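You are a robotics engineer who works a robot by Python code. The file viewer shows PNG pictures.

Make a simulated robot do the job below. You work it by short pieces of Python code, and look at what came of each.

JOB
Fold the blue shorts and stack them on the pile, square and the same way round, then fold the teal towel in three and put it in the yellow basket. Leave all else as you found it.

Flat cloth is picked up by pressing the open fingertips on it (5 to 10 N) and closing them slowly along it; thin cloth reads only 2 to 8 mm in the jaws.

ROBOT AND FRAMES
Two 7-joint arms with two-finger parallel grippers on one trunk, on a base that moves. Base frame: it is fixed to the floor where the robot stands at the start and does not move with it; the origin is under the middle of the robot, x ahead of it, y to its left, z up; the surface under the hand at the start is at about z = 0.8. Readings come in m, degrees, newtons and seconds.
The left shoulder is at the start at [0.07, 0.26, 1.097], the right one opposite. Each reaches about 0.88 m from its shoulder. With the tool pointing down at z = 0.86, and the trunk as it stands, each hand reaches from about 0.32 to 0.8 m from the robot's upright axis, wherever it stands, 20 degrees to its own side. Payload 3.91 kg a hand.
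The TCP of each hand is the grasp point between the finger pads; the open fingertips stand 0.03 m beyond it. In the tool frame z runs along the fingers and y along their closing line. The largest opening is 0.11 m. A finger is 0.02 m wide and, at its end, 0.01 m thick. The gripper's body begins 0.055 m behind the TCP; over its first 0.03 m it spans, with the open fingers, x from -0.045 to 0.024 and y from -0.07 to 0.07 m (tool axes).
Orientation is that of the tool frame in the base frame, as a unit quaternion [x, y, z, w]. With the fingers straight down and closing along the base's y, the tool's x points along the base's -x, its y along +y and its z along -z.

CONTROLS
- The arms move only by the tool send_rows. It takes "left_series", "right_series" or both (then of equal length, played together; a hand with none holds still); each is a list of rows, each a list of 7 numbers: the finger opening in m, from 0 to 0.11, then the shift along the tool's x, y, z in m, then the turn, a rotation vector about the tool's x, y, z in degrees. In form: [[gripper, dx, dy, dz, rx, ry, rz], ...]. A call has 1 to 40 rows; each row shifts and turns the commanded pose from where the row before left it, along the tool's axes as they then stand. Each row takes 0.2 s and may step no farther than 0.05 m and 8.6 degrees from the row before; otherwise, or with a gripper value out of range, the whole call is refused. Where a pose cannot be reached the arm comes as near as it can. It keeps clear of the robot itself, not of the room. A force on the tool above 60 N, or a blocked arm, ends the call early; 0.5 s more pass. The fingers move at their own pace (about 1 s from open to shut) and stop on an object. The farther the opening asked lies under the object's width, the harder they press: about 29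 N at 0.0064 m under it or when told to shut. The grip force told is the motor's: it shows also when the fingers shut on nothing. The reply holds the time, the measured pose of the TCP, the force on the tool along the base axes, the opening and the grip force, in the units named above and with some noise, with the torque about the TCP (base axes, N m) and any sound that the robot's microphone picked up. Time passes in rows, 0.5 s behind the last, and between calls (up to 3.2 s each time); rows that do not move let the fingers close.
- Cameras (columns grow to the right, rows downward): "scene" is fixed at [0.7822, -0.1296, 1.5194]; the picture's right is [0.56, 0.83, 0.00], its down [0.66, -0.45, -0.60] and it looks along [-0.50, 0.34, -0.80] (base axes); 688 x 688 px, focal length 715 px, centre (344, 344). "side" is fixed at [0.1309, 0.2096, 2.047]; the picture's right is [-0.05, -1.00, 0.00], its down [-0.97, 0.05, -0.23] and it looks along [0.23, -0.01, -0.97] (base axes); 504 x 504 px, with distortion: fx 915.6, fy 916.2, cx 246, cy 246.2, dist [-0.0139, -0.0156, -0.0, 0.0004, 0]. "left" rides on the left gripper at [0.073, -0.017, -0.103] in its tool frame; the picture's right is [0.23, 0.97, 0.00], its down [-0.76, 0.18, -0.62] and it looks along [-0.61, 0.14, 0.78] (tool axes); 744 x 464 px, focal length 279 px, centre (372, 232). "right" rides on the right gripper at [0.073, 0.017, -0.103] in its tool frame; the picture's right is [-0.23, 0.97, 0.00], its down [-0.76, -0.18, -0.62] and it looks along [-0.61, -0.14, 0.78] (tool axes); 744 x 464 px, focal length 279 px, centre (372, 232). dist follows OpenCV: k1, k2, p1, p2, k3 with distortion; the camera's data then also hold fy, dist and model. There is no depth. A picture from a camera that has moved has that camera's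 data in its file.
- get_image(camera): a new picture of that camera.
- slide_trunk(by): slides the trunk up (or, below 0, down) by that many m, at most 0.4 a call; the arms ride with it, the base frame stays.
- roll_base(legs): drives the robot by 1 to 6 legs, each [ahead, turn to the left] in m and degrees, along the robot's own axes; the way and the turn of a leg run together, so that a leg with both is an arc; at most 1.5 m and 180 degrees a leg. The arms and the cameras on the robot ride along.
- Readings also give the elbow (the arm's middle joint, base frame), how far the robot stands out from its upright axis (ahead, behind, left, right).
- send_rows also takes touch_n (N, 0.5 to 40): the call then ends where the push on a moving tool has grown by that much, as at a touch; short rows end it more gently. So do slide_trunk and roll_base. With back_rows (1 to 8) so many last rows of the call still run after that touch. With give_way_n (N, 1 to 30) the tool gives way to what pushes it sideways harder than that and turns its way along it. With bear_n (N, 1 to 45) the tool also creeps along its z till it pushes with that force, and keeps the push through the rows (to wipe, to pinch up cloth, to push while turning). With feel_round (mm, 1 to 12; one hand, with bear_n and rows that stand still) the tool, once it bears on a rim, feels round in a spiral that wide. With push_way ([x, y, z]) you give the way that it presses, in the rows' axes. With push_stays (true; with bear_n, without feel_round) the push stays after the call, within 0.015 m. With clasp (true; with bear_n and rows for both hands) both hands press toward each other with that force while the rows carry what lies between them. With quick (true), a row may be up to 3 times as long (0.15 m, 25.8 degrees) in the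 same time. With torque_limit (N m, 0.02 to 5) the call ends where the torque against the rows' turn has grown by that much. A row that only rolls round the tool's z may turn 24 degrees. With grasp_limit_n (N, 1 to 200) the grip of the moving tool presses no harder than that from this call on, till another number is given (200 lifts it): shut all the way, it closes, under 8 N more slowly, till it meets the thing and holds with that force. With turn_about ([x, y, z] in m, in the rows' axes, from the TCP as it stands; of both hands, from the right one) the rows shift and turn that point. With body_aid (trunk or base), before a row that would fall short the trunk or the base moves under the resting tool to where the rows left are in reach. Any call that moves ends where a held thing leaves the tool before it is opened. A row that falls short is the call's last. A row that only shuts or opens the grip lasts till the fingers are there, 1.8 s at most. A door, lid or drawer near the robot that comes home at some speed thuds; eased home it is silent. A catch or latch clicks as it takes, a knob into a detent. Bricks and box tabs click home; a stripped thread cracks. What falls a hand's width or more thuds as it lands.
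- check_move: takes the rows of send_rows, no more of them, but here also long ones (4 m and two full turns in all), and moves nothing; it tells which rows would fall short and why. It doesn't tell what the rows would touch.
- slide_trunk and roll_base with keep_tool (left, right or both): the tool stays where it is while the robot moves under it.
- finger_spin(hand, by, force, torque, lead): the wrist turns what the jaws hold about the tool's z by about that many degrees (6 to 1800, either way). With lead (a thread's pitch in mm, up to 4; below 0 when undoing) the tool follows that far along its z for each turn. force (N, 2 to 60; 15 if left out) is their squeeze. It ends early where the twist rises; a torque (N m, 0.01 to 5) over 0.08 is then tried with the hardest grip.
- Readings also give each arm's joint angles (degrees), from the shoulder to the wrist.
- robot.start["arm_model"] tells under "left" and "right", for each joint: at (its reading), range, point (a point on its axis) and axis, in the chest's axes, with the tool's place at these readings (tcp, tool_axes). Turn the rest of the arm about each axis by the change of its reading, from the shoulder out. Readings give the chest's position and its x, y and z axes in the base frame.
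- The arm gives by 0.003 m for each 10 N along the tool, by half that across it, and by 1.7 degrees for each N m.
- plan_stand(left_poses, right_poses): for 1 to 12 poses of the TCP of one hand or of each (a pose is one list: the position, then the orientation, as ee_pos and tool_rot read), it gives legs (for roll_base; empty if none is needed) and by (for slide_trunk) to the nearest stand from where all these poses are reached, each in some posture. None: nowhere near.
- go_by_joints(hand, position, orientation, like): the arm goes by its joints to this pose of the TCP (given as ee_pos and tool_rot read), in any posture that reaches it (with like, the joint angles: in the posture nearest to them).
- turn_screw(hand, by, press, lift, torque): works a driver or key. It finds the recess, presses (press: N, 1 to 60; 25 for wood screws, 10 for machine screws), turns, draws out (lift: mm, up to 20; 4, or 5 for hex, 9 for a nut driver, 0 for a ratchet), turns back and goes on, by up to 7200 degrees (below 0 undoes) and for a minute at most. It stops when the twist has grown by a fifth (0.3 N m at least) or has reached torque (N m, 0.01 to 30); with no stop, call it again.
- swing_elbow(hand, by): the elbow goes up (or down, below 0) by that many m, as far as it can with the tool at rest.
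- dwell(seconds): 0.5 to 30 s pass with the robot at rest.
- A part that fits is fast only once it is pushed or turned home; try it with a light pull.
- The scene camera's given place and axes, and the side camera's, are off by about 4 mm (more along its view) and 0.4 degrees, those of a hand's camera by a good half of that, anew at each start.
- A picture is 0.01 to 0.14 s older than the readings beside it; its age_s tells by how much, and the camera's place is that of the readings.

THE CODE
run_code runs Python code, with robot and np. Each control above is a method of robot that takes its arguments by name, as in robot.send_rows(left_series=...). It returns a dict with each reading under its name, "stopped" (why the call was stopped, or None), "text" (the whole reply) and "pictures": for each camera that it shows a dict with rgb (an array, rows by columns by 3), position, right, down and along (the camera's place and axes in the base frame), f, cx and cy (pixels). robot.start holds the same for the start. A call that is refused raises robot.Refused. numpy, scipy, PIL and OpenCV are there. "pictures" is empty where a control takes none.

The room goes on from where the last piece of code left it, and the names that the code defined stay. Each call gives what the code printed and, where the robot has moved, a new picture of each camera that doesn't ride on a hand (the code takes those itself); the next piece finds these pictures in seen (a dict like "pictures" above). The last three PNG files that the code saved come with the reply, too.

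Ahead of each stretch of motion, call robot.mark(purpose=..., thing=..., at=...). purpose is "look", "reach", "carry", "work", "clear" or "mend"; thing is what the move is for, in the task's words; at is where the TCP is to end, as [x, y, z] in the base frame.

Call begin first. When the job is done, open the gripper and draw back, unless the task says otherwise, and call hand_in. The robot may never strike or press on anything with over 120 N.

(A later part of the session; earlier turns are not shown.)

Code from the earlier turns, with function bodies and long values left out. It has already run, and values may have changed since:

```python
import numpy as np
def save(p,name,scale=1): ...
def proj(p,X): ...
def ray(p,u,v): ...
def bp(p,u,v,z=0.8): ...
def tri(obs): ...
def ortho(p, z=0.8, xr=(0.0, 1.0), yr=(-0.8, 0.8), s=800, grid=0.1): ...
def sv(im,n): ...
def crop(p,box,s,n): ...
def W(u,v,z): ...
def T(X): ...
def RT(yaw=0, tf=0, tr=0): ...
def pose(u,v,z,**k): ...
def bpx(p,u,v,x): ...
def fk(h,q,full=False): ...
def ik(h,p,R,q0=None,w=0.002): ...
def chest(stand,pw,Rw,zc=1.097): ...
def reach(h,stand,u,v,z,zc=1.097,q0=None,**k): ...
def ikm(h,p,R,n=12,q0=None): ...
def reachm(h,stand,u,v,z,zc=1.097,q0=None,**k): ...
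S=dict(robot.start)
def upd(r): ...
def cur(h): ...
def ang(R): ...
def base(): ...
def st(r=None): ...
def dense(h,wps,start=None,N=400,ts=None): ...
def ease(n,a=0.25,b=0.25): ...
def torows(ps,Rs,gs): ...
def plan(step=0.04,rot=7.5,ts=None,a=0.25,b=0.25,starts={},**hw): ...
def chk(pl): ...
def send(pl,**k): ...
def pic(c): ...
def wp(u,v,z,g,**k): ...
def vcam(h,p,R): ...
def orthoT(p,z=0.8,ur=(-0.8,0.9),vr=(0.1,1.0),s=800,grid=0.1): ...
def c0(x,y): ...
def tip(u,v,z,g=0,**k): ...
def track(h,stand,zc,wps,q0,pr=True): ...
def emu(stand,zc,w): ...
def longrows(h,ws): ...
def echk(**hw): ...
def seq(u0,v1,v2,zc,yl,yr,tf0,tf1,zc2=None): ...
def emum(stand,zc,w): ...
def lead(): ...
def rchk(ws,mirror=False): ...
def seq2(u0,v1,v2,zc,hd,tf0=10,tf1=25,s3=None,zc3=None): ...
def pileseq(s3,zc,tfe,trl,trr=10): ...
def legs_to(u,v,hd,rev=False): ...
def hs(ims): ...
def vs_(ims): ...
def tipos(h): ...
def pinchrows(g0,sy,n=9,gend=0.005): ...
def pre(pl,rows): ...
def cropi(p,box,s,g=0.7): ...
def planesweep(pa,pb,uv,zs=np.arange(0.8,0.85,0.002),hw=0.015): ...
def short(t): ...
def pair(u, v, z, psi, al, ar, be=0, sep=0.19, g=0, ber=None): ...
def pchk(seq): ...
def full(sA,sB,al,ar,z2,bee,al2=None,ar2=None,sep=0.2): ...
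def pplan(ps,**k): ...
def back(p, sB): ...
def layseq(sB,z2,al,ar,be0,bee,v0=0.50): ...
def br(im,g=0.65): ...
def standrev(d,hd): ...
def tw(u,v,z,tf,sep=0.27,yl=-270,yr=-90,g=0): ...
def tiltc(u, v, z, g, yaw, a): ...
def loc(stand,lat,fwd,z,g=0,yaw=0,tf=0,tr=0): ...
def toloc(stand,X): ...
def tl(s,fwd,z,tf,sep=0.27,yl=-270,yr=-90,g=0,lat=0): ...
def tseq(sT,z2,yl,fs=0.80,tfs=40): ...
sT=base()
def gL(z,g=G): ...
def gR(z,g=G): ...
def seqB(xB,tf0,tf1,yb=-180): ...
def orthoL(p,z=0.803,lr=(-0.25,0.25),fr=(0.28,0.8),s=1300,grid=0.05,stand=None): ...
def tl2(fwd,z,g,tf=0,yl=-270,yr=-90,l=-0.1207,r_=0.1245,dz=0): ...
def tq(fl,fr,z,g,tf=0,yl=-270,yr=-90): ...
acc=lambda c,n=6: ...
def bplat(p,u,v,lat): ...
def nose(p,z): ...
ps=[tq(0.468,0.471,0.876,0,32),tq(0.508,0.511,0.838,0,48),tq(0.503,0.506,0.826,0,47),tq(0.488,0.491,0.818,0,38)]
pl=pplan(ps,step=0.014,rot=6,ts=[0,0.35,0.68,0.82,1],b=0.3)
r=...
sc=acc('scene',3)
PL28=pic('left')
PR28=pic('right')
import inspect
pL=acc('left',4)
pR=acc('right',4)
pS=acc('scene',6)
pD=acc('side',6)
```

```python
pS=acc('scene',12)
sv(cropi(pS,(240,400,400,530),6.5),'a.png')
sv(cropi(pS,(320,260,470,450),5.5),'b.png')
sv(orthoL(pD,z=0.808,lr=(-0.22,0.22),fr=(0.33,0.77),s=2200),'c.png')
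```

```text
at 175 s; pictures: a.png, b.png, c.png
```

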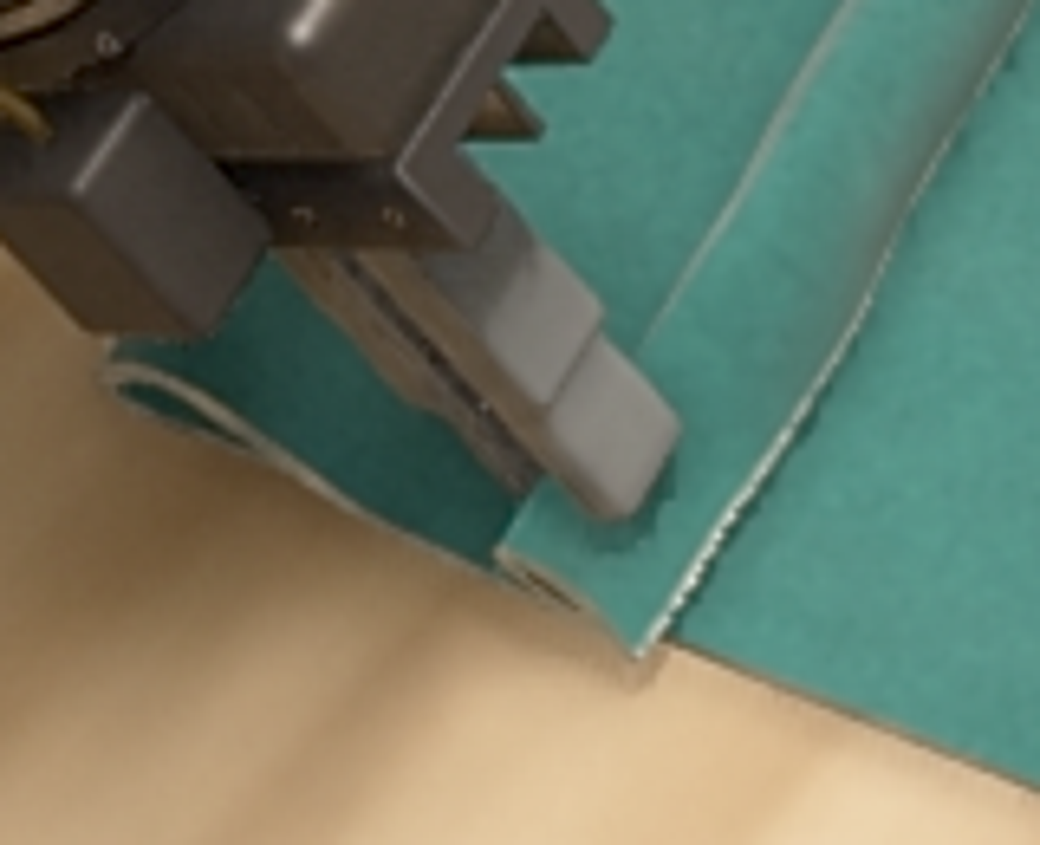

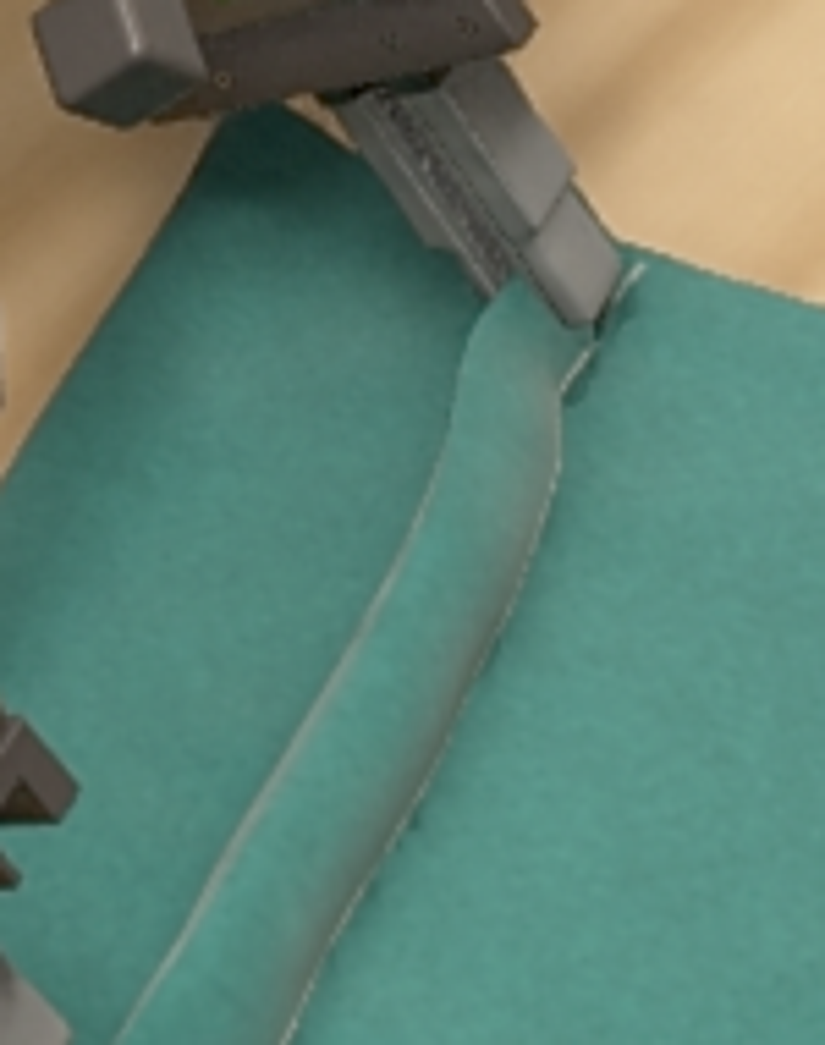

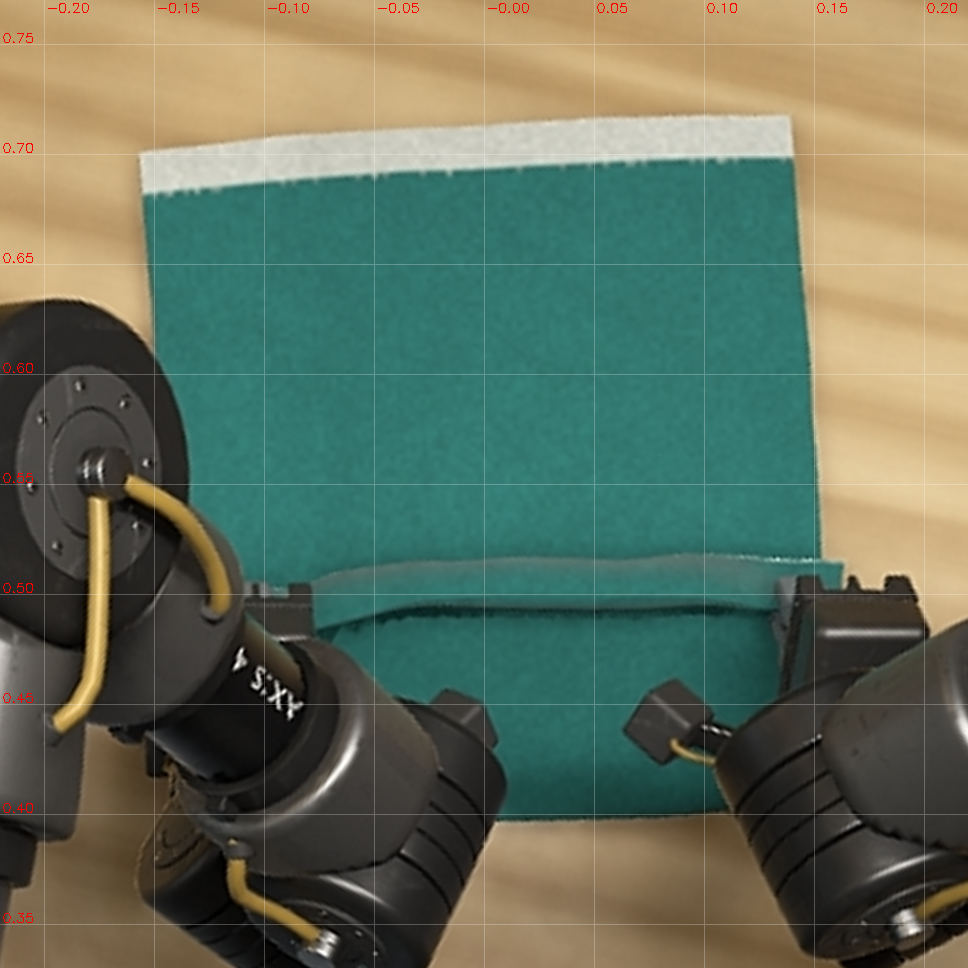

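```python
def tq2(fl,fr,z,g,tf=0,ll=-0.115,lr=0.132,yl=-270,yr=-90): return (loc(sT,ll,fl,z,g,yl,tf),loc(sT,lr,fr,z,g,yr,tf))
pl=pplan([tq2(0.485,0.489,0.815,0,19,-0.1135,0.134),tq2(0.483,0.488,0.811,0,0)],step=0.02,rot=6)
r=chk(pl)
if 'every row' in r['text']:
    robot.mark(purpose='mend',thing='teal towel',at=list(tq2(0.483,0.488,0.811,0,0)[0][0]))
    for k in pl: pl[k]+= [[0,0,0,0,0,0,0]]*2
    r=send(pl); st(r)
    for h in ['left','right']:
        p,R=cur(h); print(h,toloc(sT,p+0.03*R.as_matrix()[:,2]))
    pL=acc('left',3); pR=acc('right',3); pS=acc('scene',8)
    sv(np.vstack([cropi(pL,(150,0,600,300),2),cropi(pR,(150,0,600,300),2)]),'a.png')
    sv(cropi(pS,(240,250,480,530),4),'b.png')
```

```text
8 rows: every row is in reach
stopped: None
left [-0.1765  0.4195  0.8426] {'tf': 0.1, 'tr': 0.5, 'yaw': 102.0} w 0.0048 gf 28.9 F [1.0, 0.2, 3.7] q [93.9, 13.0, -120.2, 100.7, -60.0, -1.4, -93.6]
right [0.0637 0.4753 0.8443] {'tf': 0.0, 'tr': -0.2, 'yaw': -77.8} w 0.0041 gf 23.9 F [2.1, 0.1, 7.0] q [93.9, 14.7, -119.8, 100.6, -60.8, -1.3, -95.7]
base [ 0.0362 -0.0296 12.    ] chest z 1.2147 t 176.8
left [-0.11445463  0.48364462  0.8126012 ]
right [0.13170584 0.48828711 0.81430012]
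at 177 s; pictures: scene, side, a.png, b.png
```

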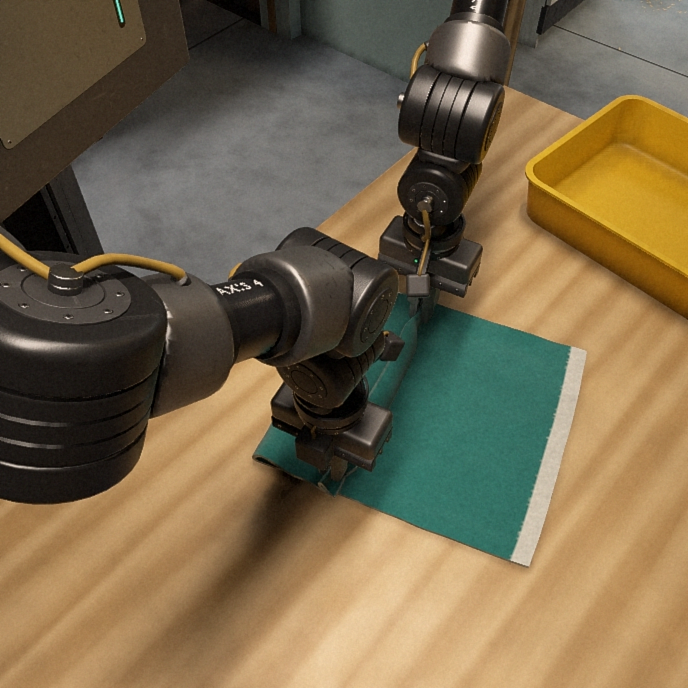

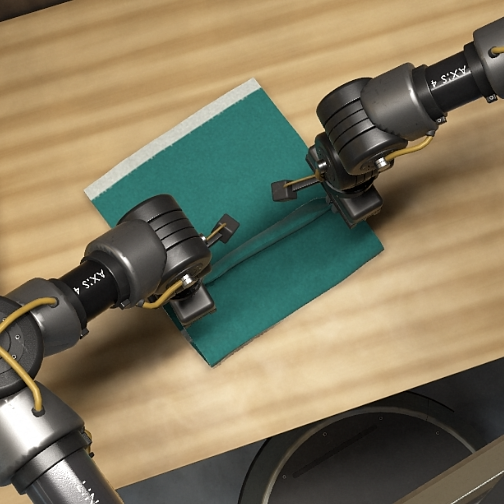

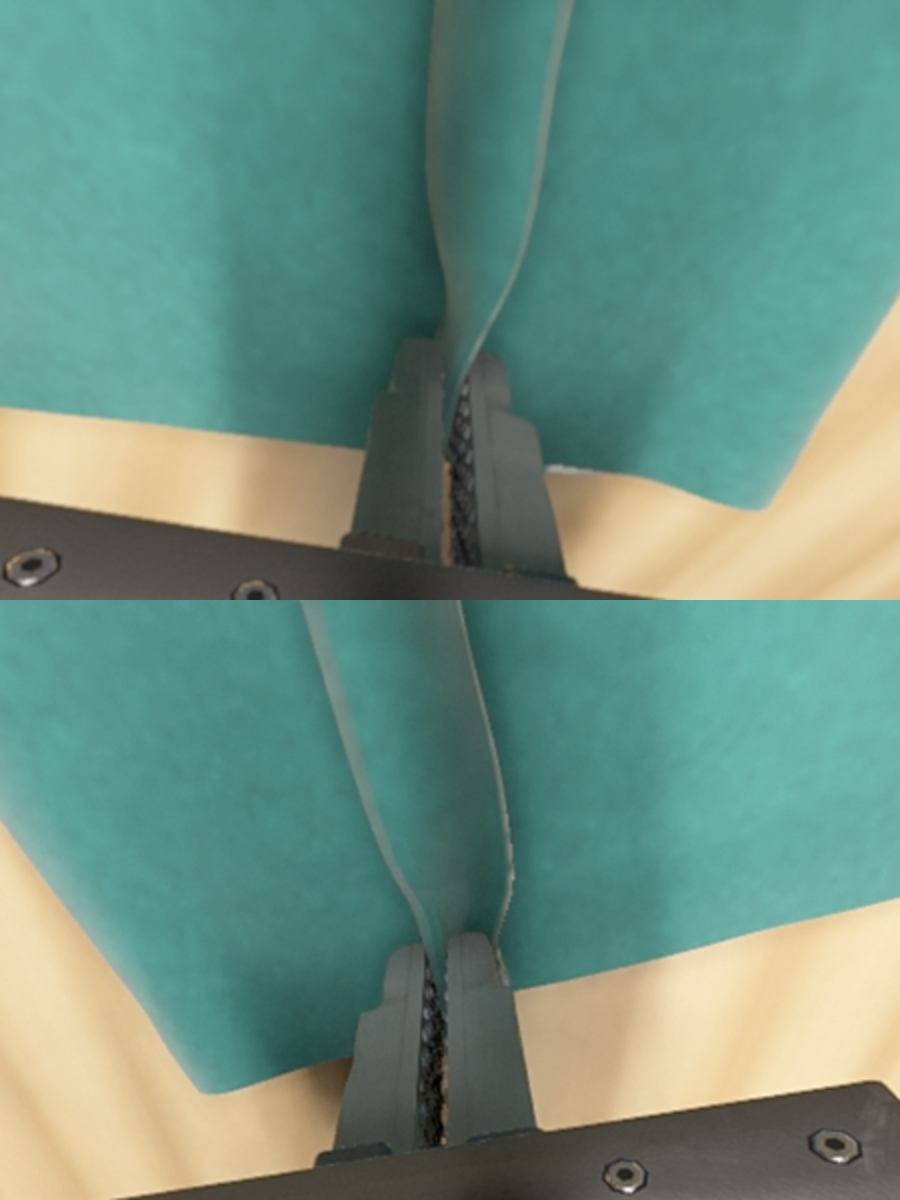

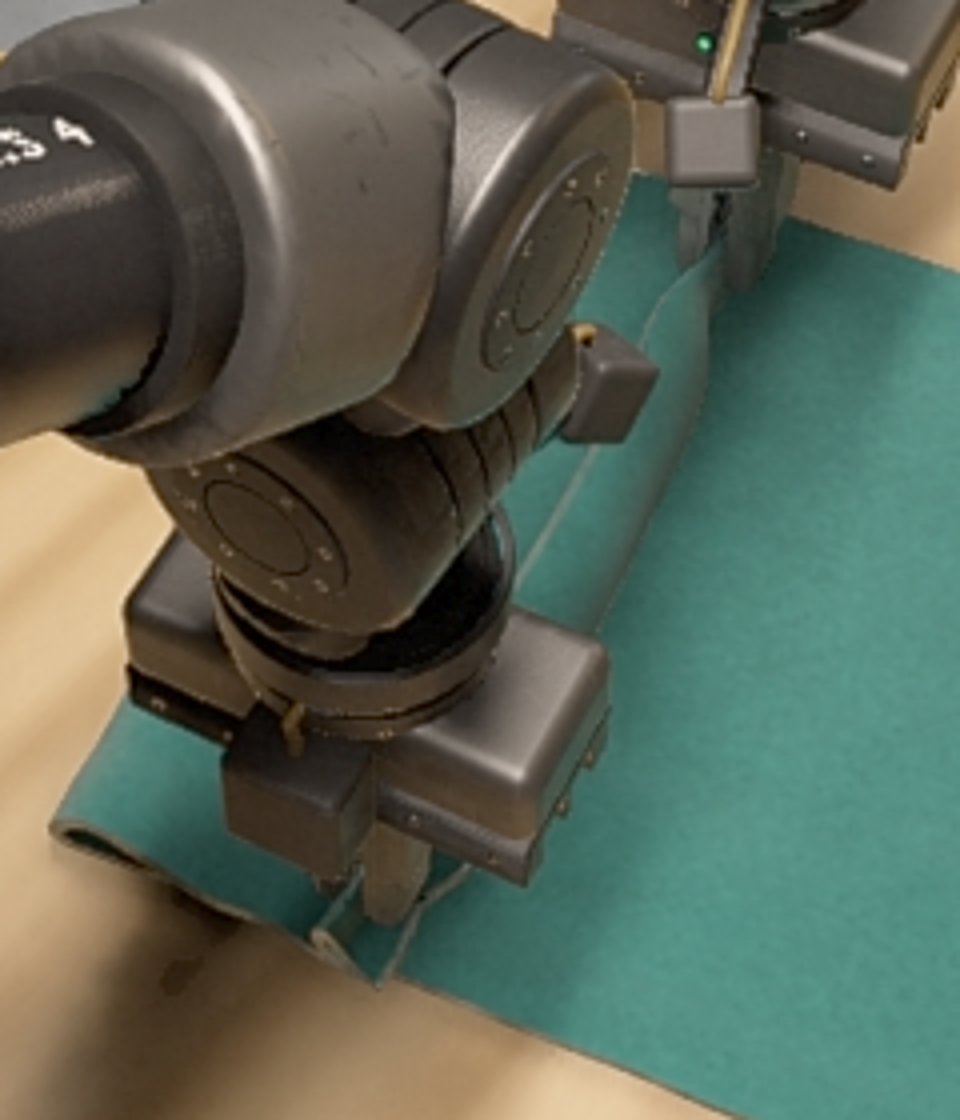

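```python
n=8; gs=np.linspace(0.005,0.053,n+1)[1:]; d=0.024/n
L=[[float(g),0,-d,0,0,0,0] for g in gs]+[[0.053,0,0,0,0,0,0]]
R_=[[float(g),0,d,0,0,0,0] for g in gs]+[[0.053,0,0,0,0,0,0]]
for row in L[:4]: row[3]=0.0003
robot.mark(purpose='mend',thing='teal towel',at=list(tq2(0.507,0.512,0.811,0,0)[0][0]))
r=send({'left_series':L,'right_series':R_}); st(r)
for h in ['left','right']:
    p,R=cur(h); print(h,toloc(sT,p+0.03*R.as_matrix()[:,2]))
pL=acc('left',3); pR=acc('right',3); pS=acc('scene',8); pD=acc('side',4)
sv(np.vstack([cropi(pL,(150,0,600,300),2),cropi(pR,(150,0,600,300),2)]),'a.png')
sv(cropi(pS,(240,250,480,530),4),'b.png')
sv(orthoL(pD,z=0.808,lr=(-0.22,0.22),fr=(0.33,0.77),s=2200),'c.png')
```

```text
stopped: None
left [-0.1823  0.4418  0.8395] {'tf': -0.1, 'tr': 0.2, 'yaw': 101.9} w 0.0533 gf 0.1 F [-0.7, -0.3, 0.0] q [93.7, 12.0, -120.7, 95.0, -59.7, 1.3, -97.8]
right [0.0583 0.4983 0.8408] {'tf': -0.2, 'tr': 0.1, 'yaw': -77.5} w 0.053 gf 0.0 F [-0.2, -0.1, 0.0] q [93.6, 13.5, -120.3, 94.6, -60.4, 1.4, -100.0]
base [ 0.0363 -0.0296 12.    ] chest z 1.2147 t 178.8
left [-0.11571745  0.50660927  0.8095003 ]
right [0.13132822 0.51176012 0.8108003 ]
at 179 s; pictures: scene, side, a.png, b.png, c.png
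```

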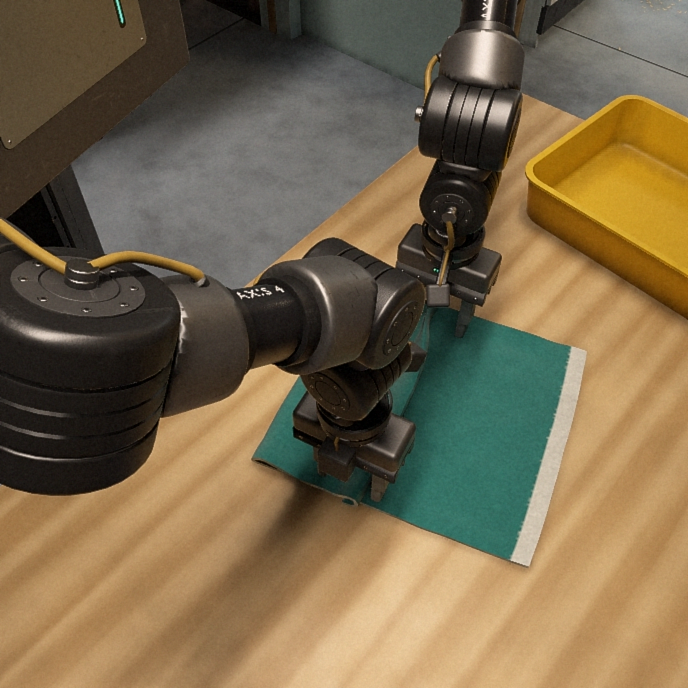

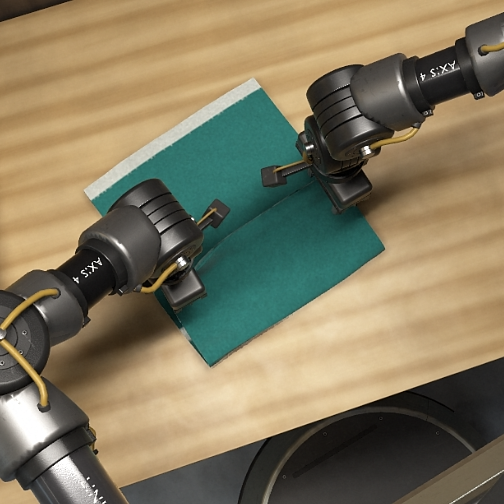

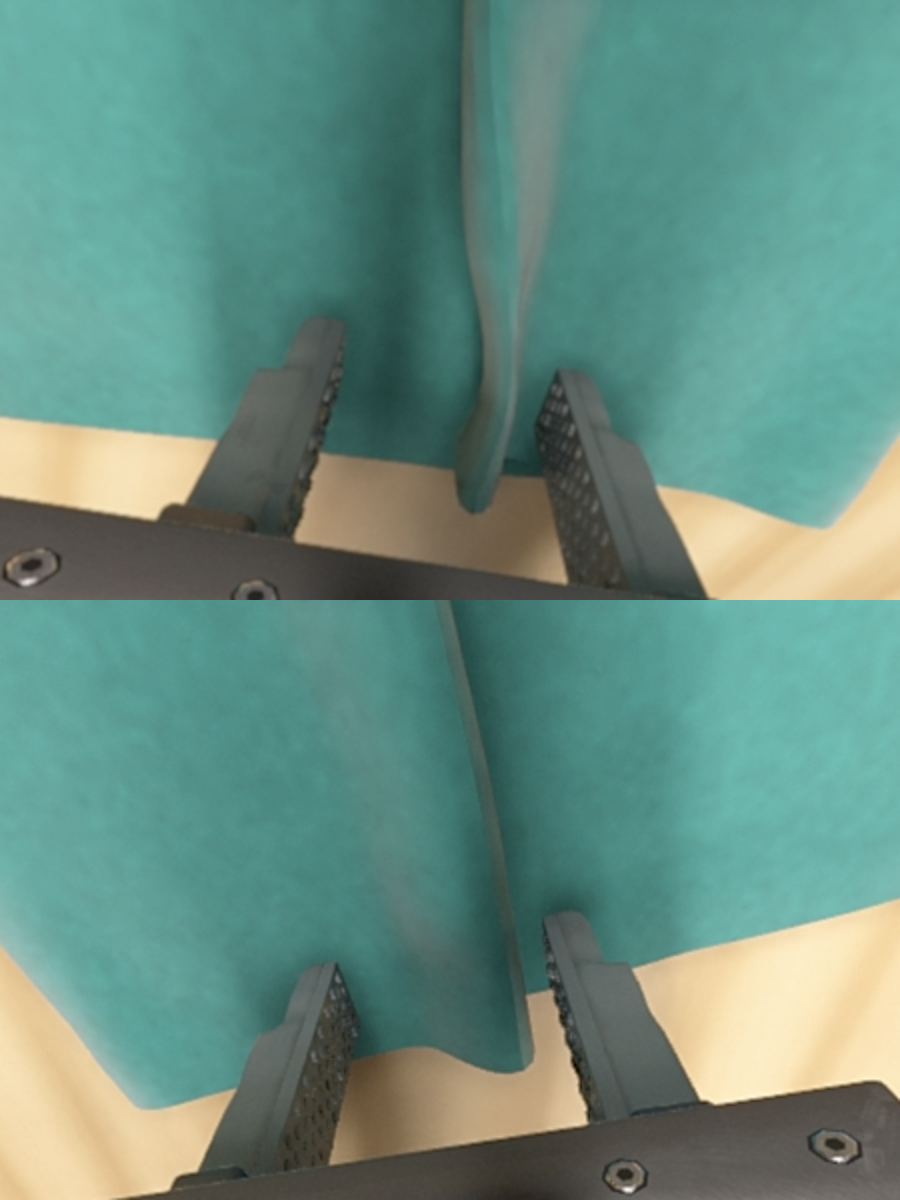

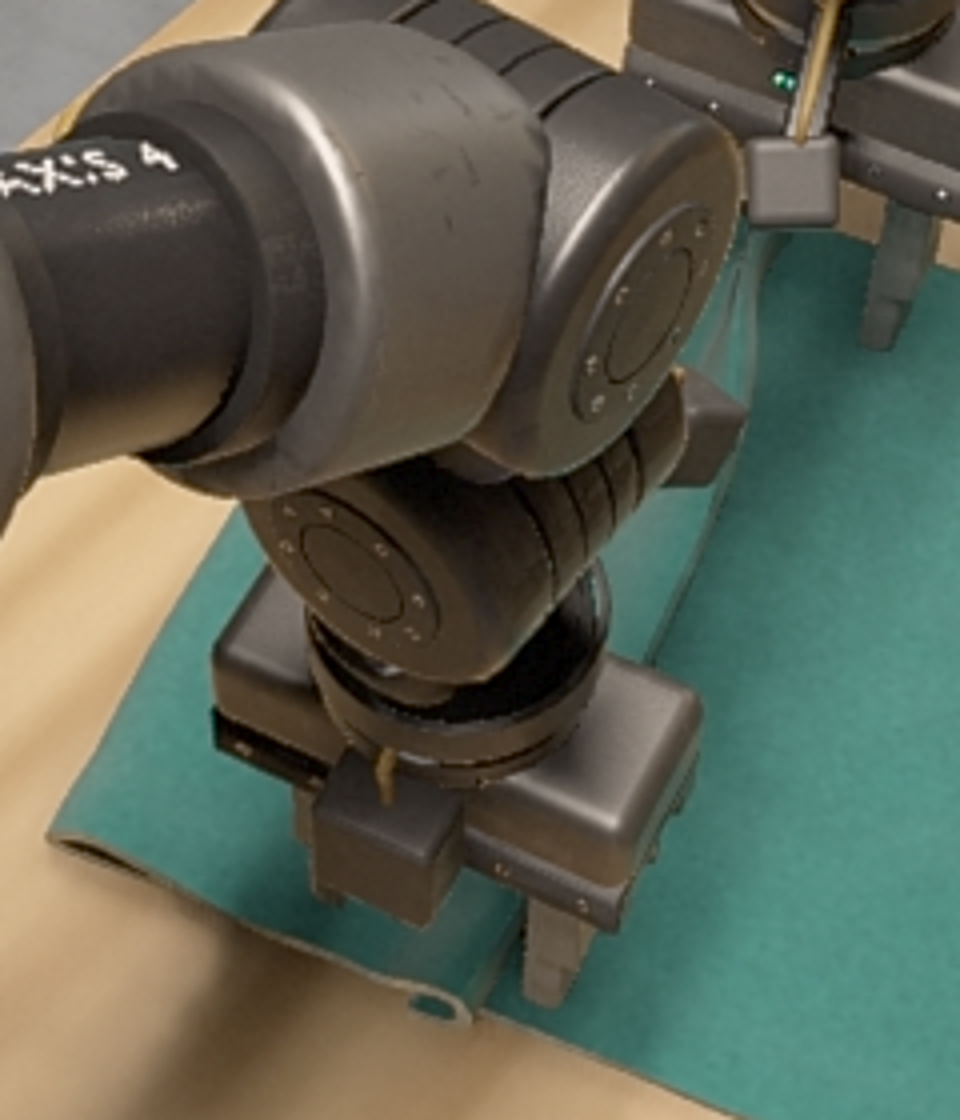

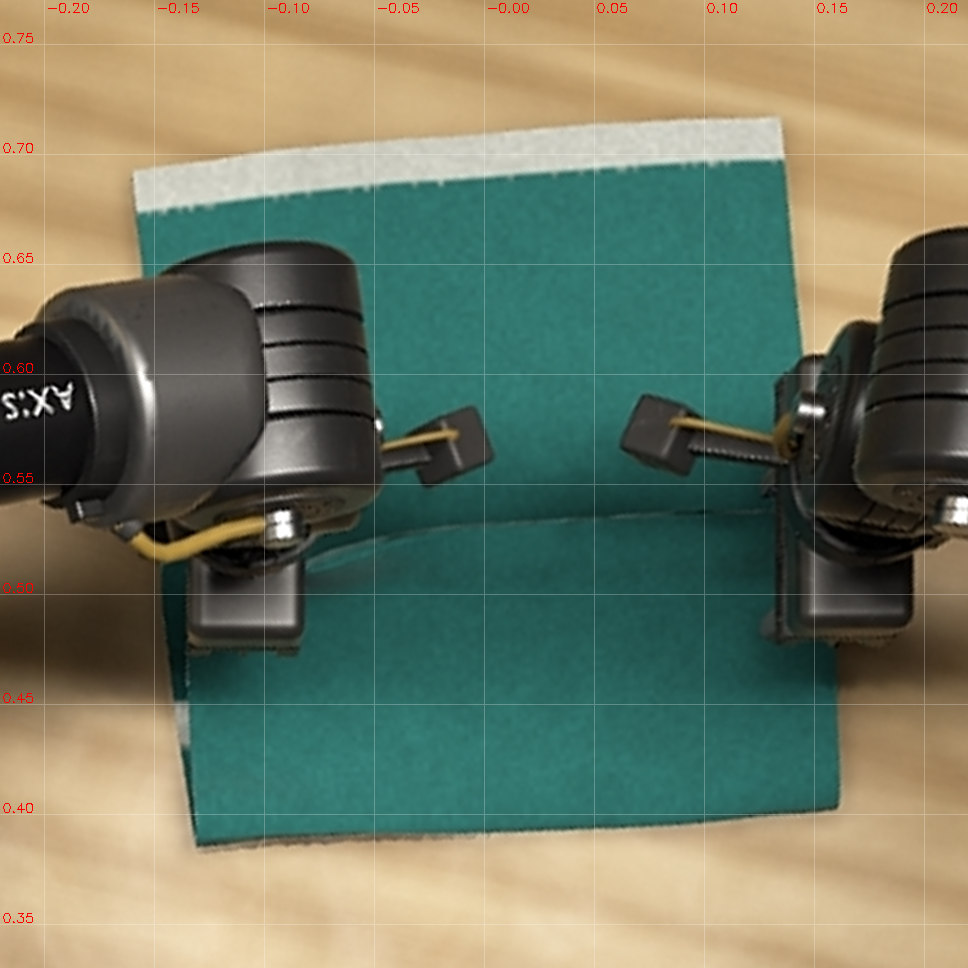

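```python
pS=acc('scene',16); pL=acc('left',6); pR=acc('right',6)
sv(cropi(pS,(310,465,400,525),11,g=0.6),'a.png')
sv(np.vstack([orthoL(pL,z=0.806,lr=(-0.17,0.03),fr=(0.44,0.57),s=4500,grid=0.02),orthoL(pR,z=0.806,lr=(-0.02,0.18),fr=(0.44,0.57),s=4500,grid=0.02)]),'b.png')
for px in [(342.5,497.5),(357.5,504)]:
    print(px,toloc(sT,bp(pS,*px,z=0.805)))
```

```text
Traceback (most recent call last):
  File "code75", line 4, in <module>
    sv(np.vstack([orthoL(pL,z=0.806,lr=(-0.17,0.03),fr=(0.44,0.57),s=4500,grid=0.02),orthoL(pR,z=0.806,lr=(-0.02,0.18),fr=(0.44,0.57),s=4500,grid=0.02)]),'b.png')
       ~~~~~~~~~^^^^^^^^^^^^^^^^^^^^^^^^^^^^^^^^^^^^^^^^^^^^^^^^^^^^^^^^^^^^^^^^^^^^^^^^^^^^^^^^^^^^^^^^^^^^^^^^^^^^^^^^^^^^^^^^^^^^^^^^^^^^^^^^^^^^^^^^^
ValueError: all the input array dimensions except for the concatenation axis must match exactly, but along dimension 1, the array at index 0 has size 900 and the array at index 1 has size 899
at 179 s; pictures: a.png
```

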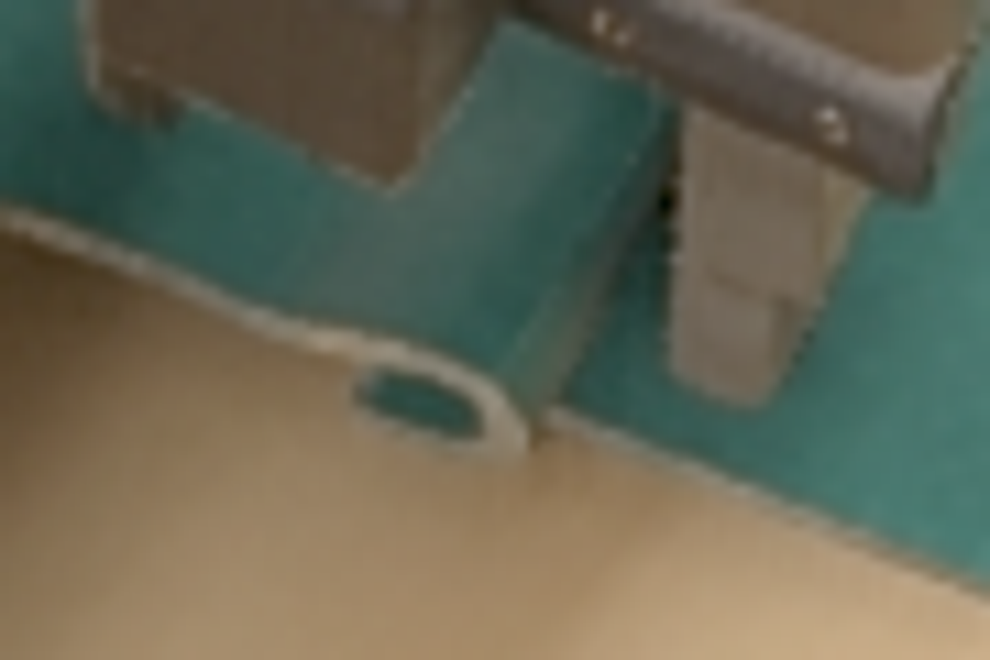

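```python
a=orthoL(pL,z=0.806,lr=(-0.17,0.03),fr=(0.44,0.57),s=4500,grid=0.02); b=orthoL(pR,z=0.806,lr=(-0.02,0.18),fr=(0.44,0.57),s=4500,grid=0.02)
sv(np.vstack([a[:,:899],b[:,:899]]),'b.png')
for px in [(310+350/11,465+405/11),(310+525/11,465+450/11),(310+720/11,465+400/11)]:
    print(px,toloc(sT,bp(pS,*px,z=0.805)),toloc(sT,bp(pS,*px,z=0.811)))
sv(np.vstack([cropi(pL,(250,0,520,300),3,g=0.8)]),'a.png')
```

```text
(341.8181818181818, 501.8181818181818) [0.16181748 0.51267974 0.805     ] [0.16422955 0.51399186 0.811     ]
(357.72727272727275, 505.9090909090909) [0.15793776 0.5298907  0.805     ] [0.16038242 0.53105828 0.811     ]
(375.45454545454544, 501.3636363636364) [0.14434035 0.54425525 0.805     ] [0.1468992  0.54530218 0.811     ]
at 179 s; pictures: b.png, a.png
```

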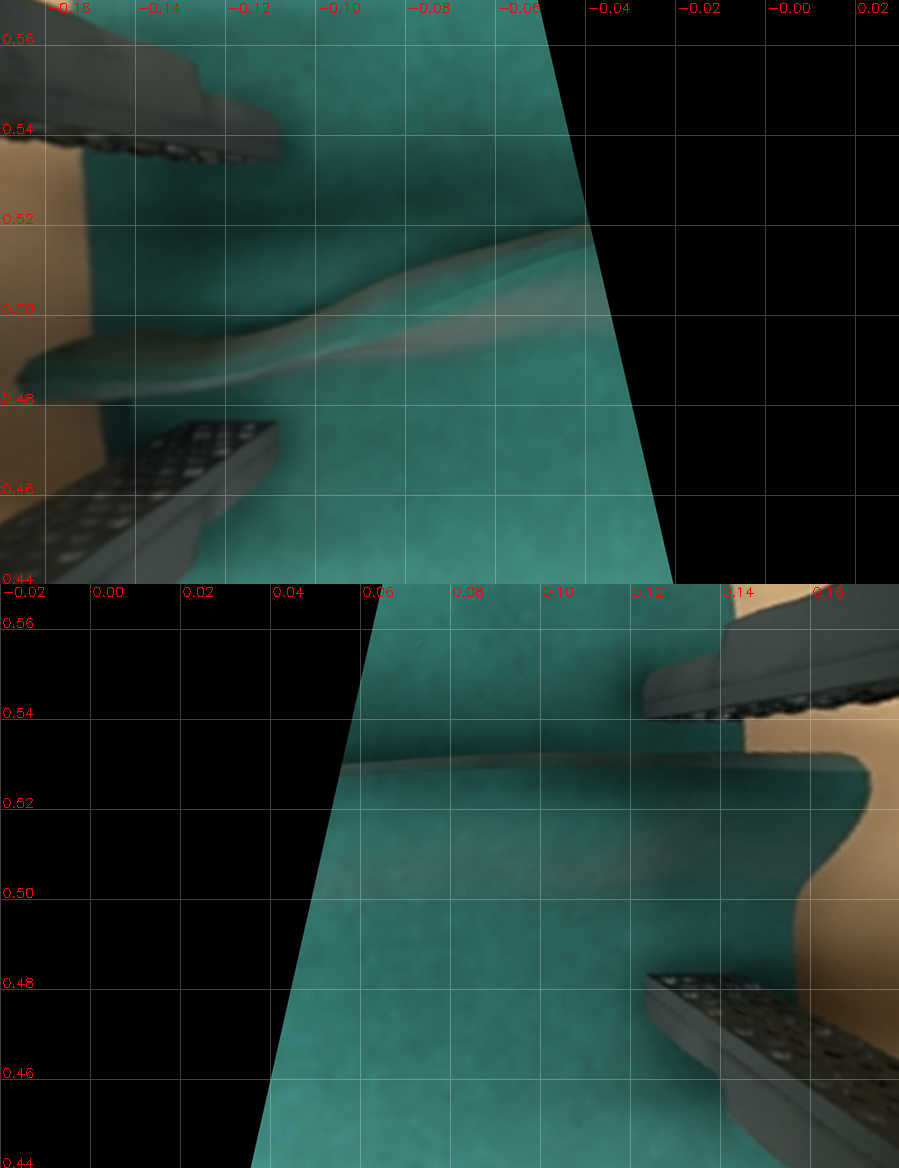

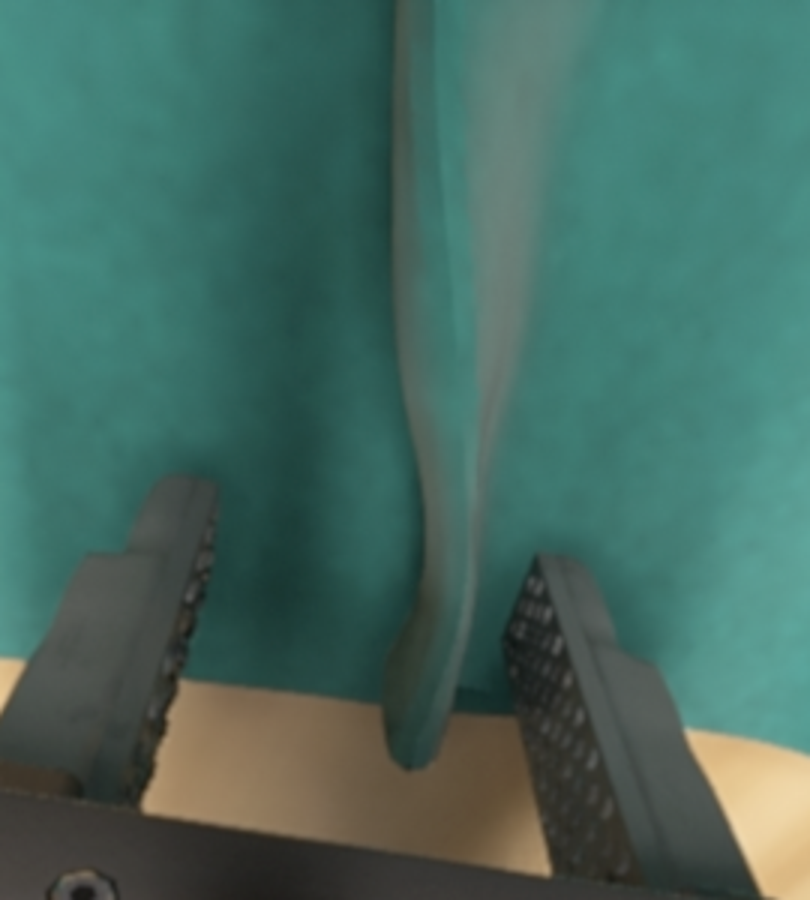

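```python
g=0.041
w=tq2(0.484-g/2,0.500-g/2,0.8095,g,0)
pl=pplan([w],step=0.01,rot=6)
r=chk(pl)
if 'every row' in r['text']:
    robot.mark(purpose='mend',thing='teal towel',at=list(w[0][0]))
    r=send(pl); st(r)
    for h in ['left','right']:
        p,R=cur(h); print(h,toloc(sT,p+0.03*R.as_matrix()[:,2]))
    pL=acc('left',4); pR=acc('right',4); pS=acc('scene',10)
    sv(np.vstack([cropi(pL,(150,0,600,300),2),cropi(pR,(150,0,600,300),2)]),'a.png')
    a=orthoL(pL,z=0.806,lr=(-0.17,0.03),fr=(0.42,0.55),s=4500,grid=0.02); b=orthoL(pR,z=0.806,lr=(-0.02,0.18),fr=(0.42,0.55),s=4500,grid=0.02)
    sv(np.vstack([a[:,:899],b[:,:899]]),'b.png')
    sv(cropi(pS,(280,445,390,525),9,g=0.6),'c.png')
```

```text
6 rows: every row is in reach
stopped: None
left [-0.1722  0.4     0.8392] {'tf': 0.2, 'tr': -0.1, 'yaw': 102.0} w 0.042 gf 0.0 F [0.2, -0.1, 0.5] q [93.3, 13.0, -119.8, 104.9, -61.0, -4.3, -89.9]
right [0.0662 0.4673 0.8396] {'tf': 0.3, 'tr': 0.0, 'yaw': -78.2} w 0.041 gf 0.0 F [0.2, 0.4, 0.6] q [93.3, 15.0, -119.7, 102.4, -61.2, -3.2, -93.9]
base [ 0.0363 -0.0296 12.    ] chest z 1.2147 t 180.5
left [-0.11459137  0.46380437  0.8092003 ]
right [0.13264808 0.48009557 0.80960048]
at 180 s; pictures: scene, side, a.png, b.png, c.png
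```

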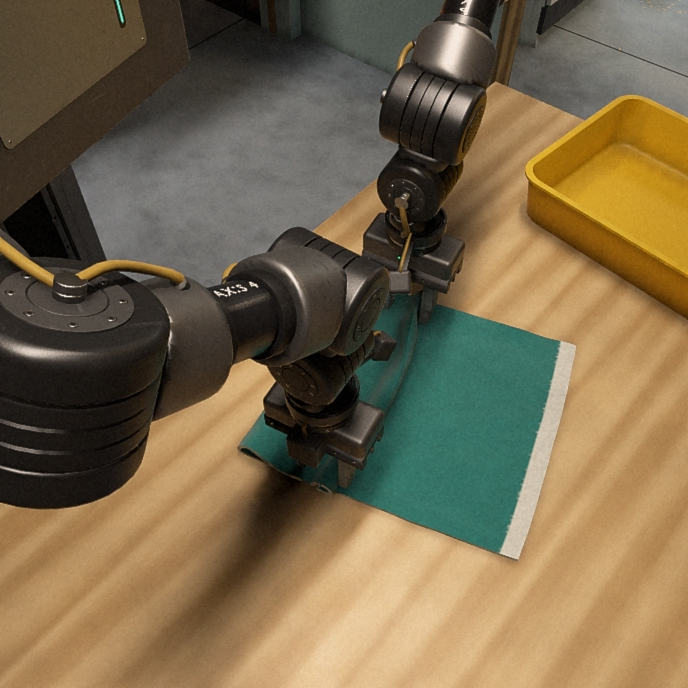

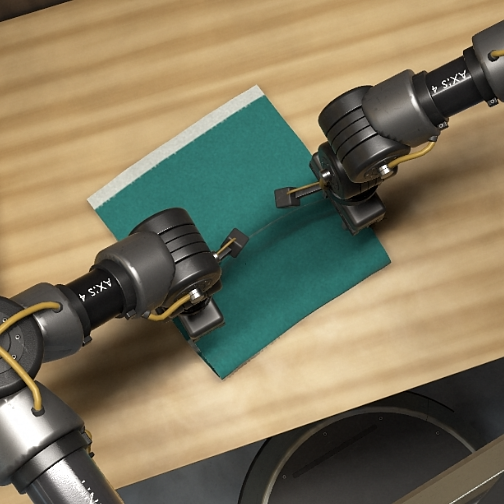

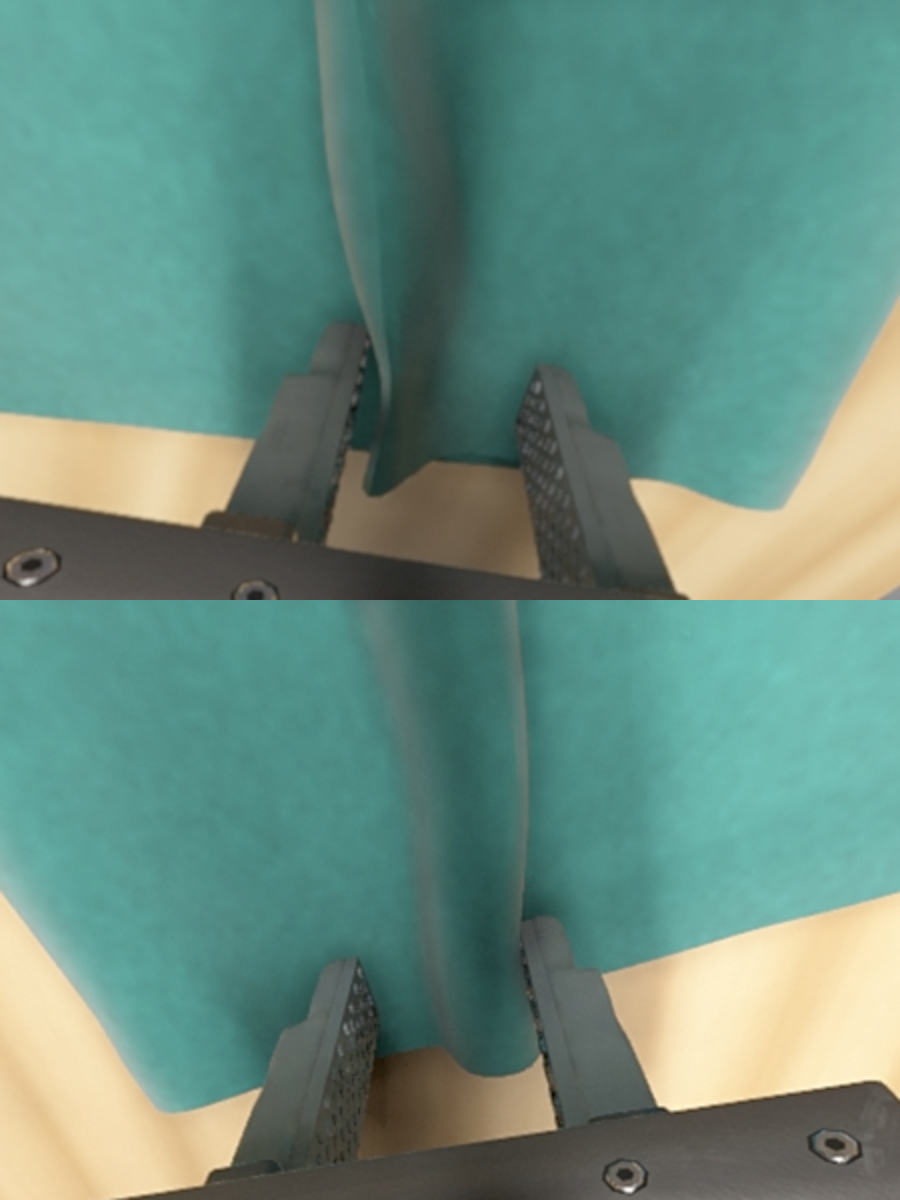

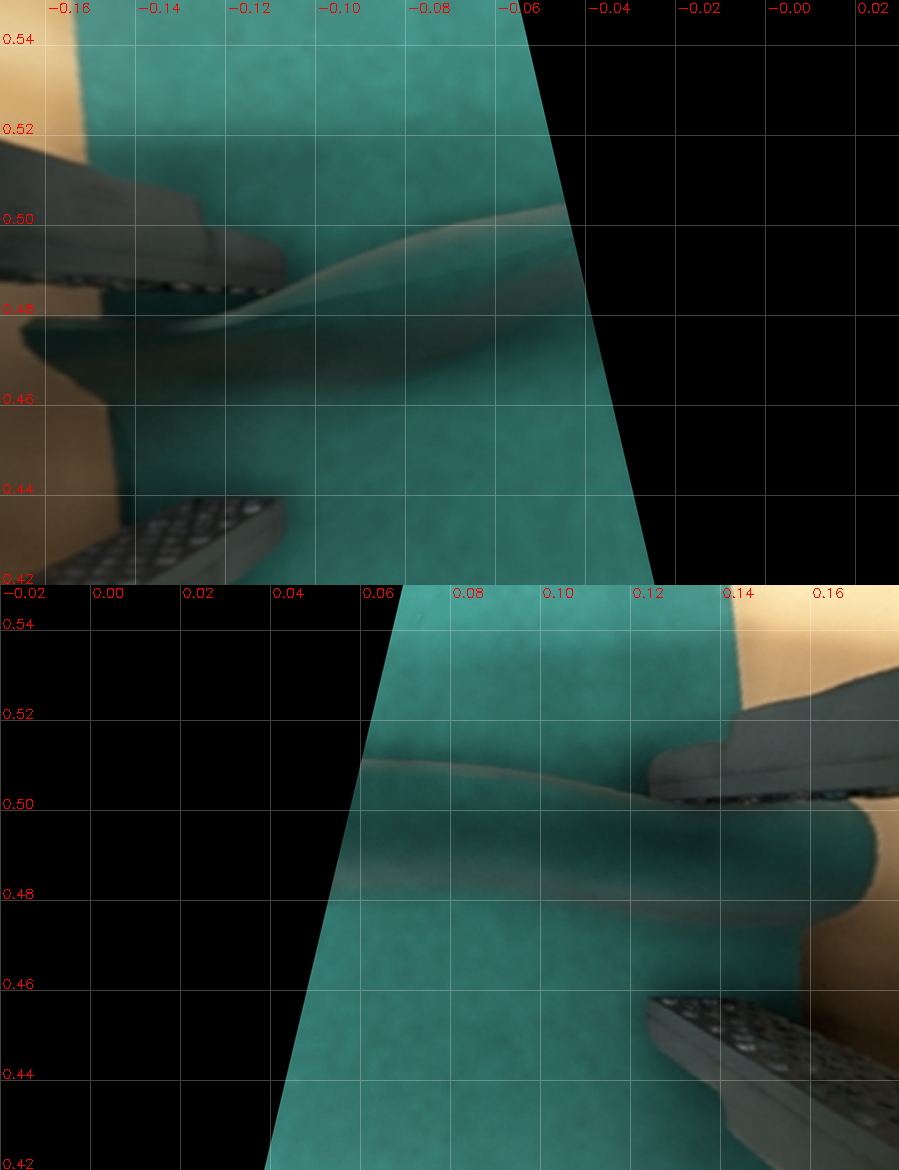

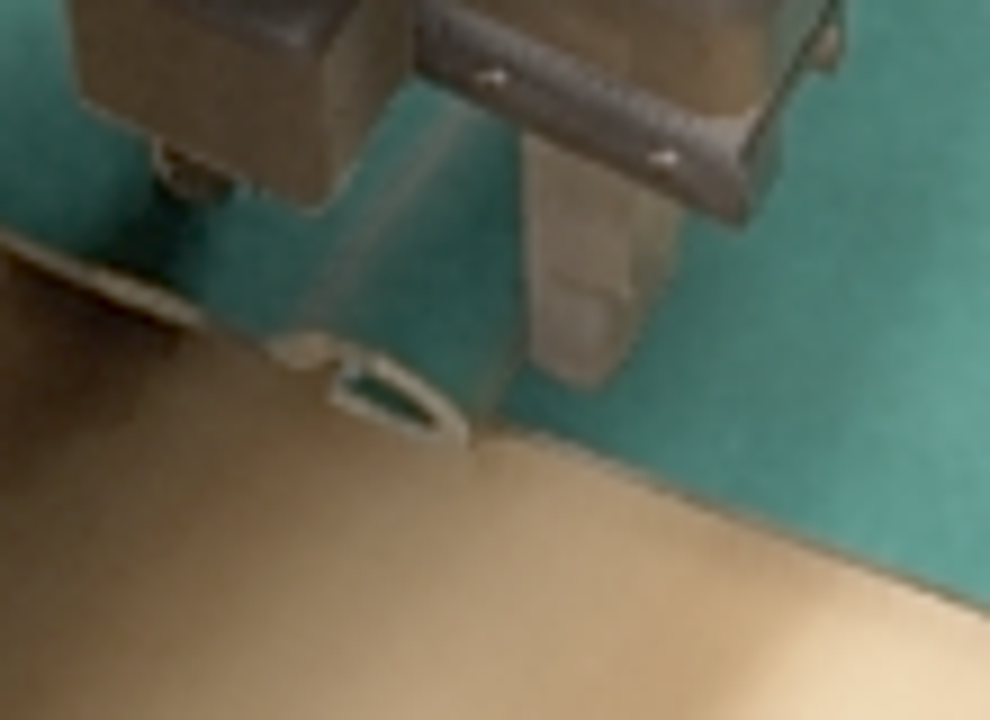

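```python
pD=acc('side',8); pS=acc('scene',10)
sv(orthoL(pD,z=0.806,lr=(-0.22,0.22),fr=(0.32,0.76),s=2200,grid=0.02),'a.png')
sv(orthoL(pS,z=0.806,lr=(-0.22,0.22),fr=(0.32,0.76),s=2200,grid=0.02),'b.png')
```

```text
at 180 s; pictures: a.png, b.png
```

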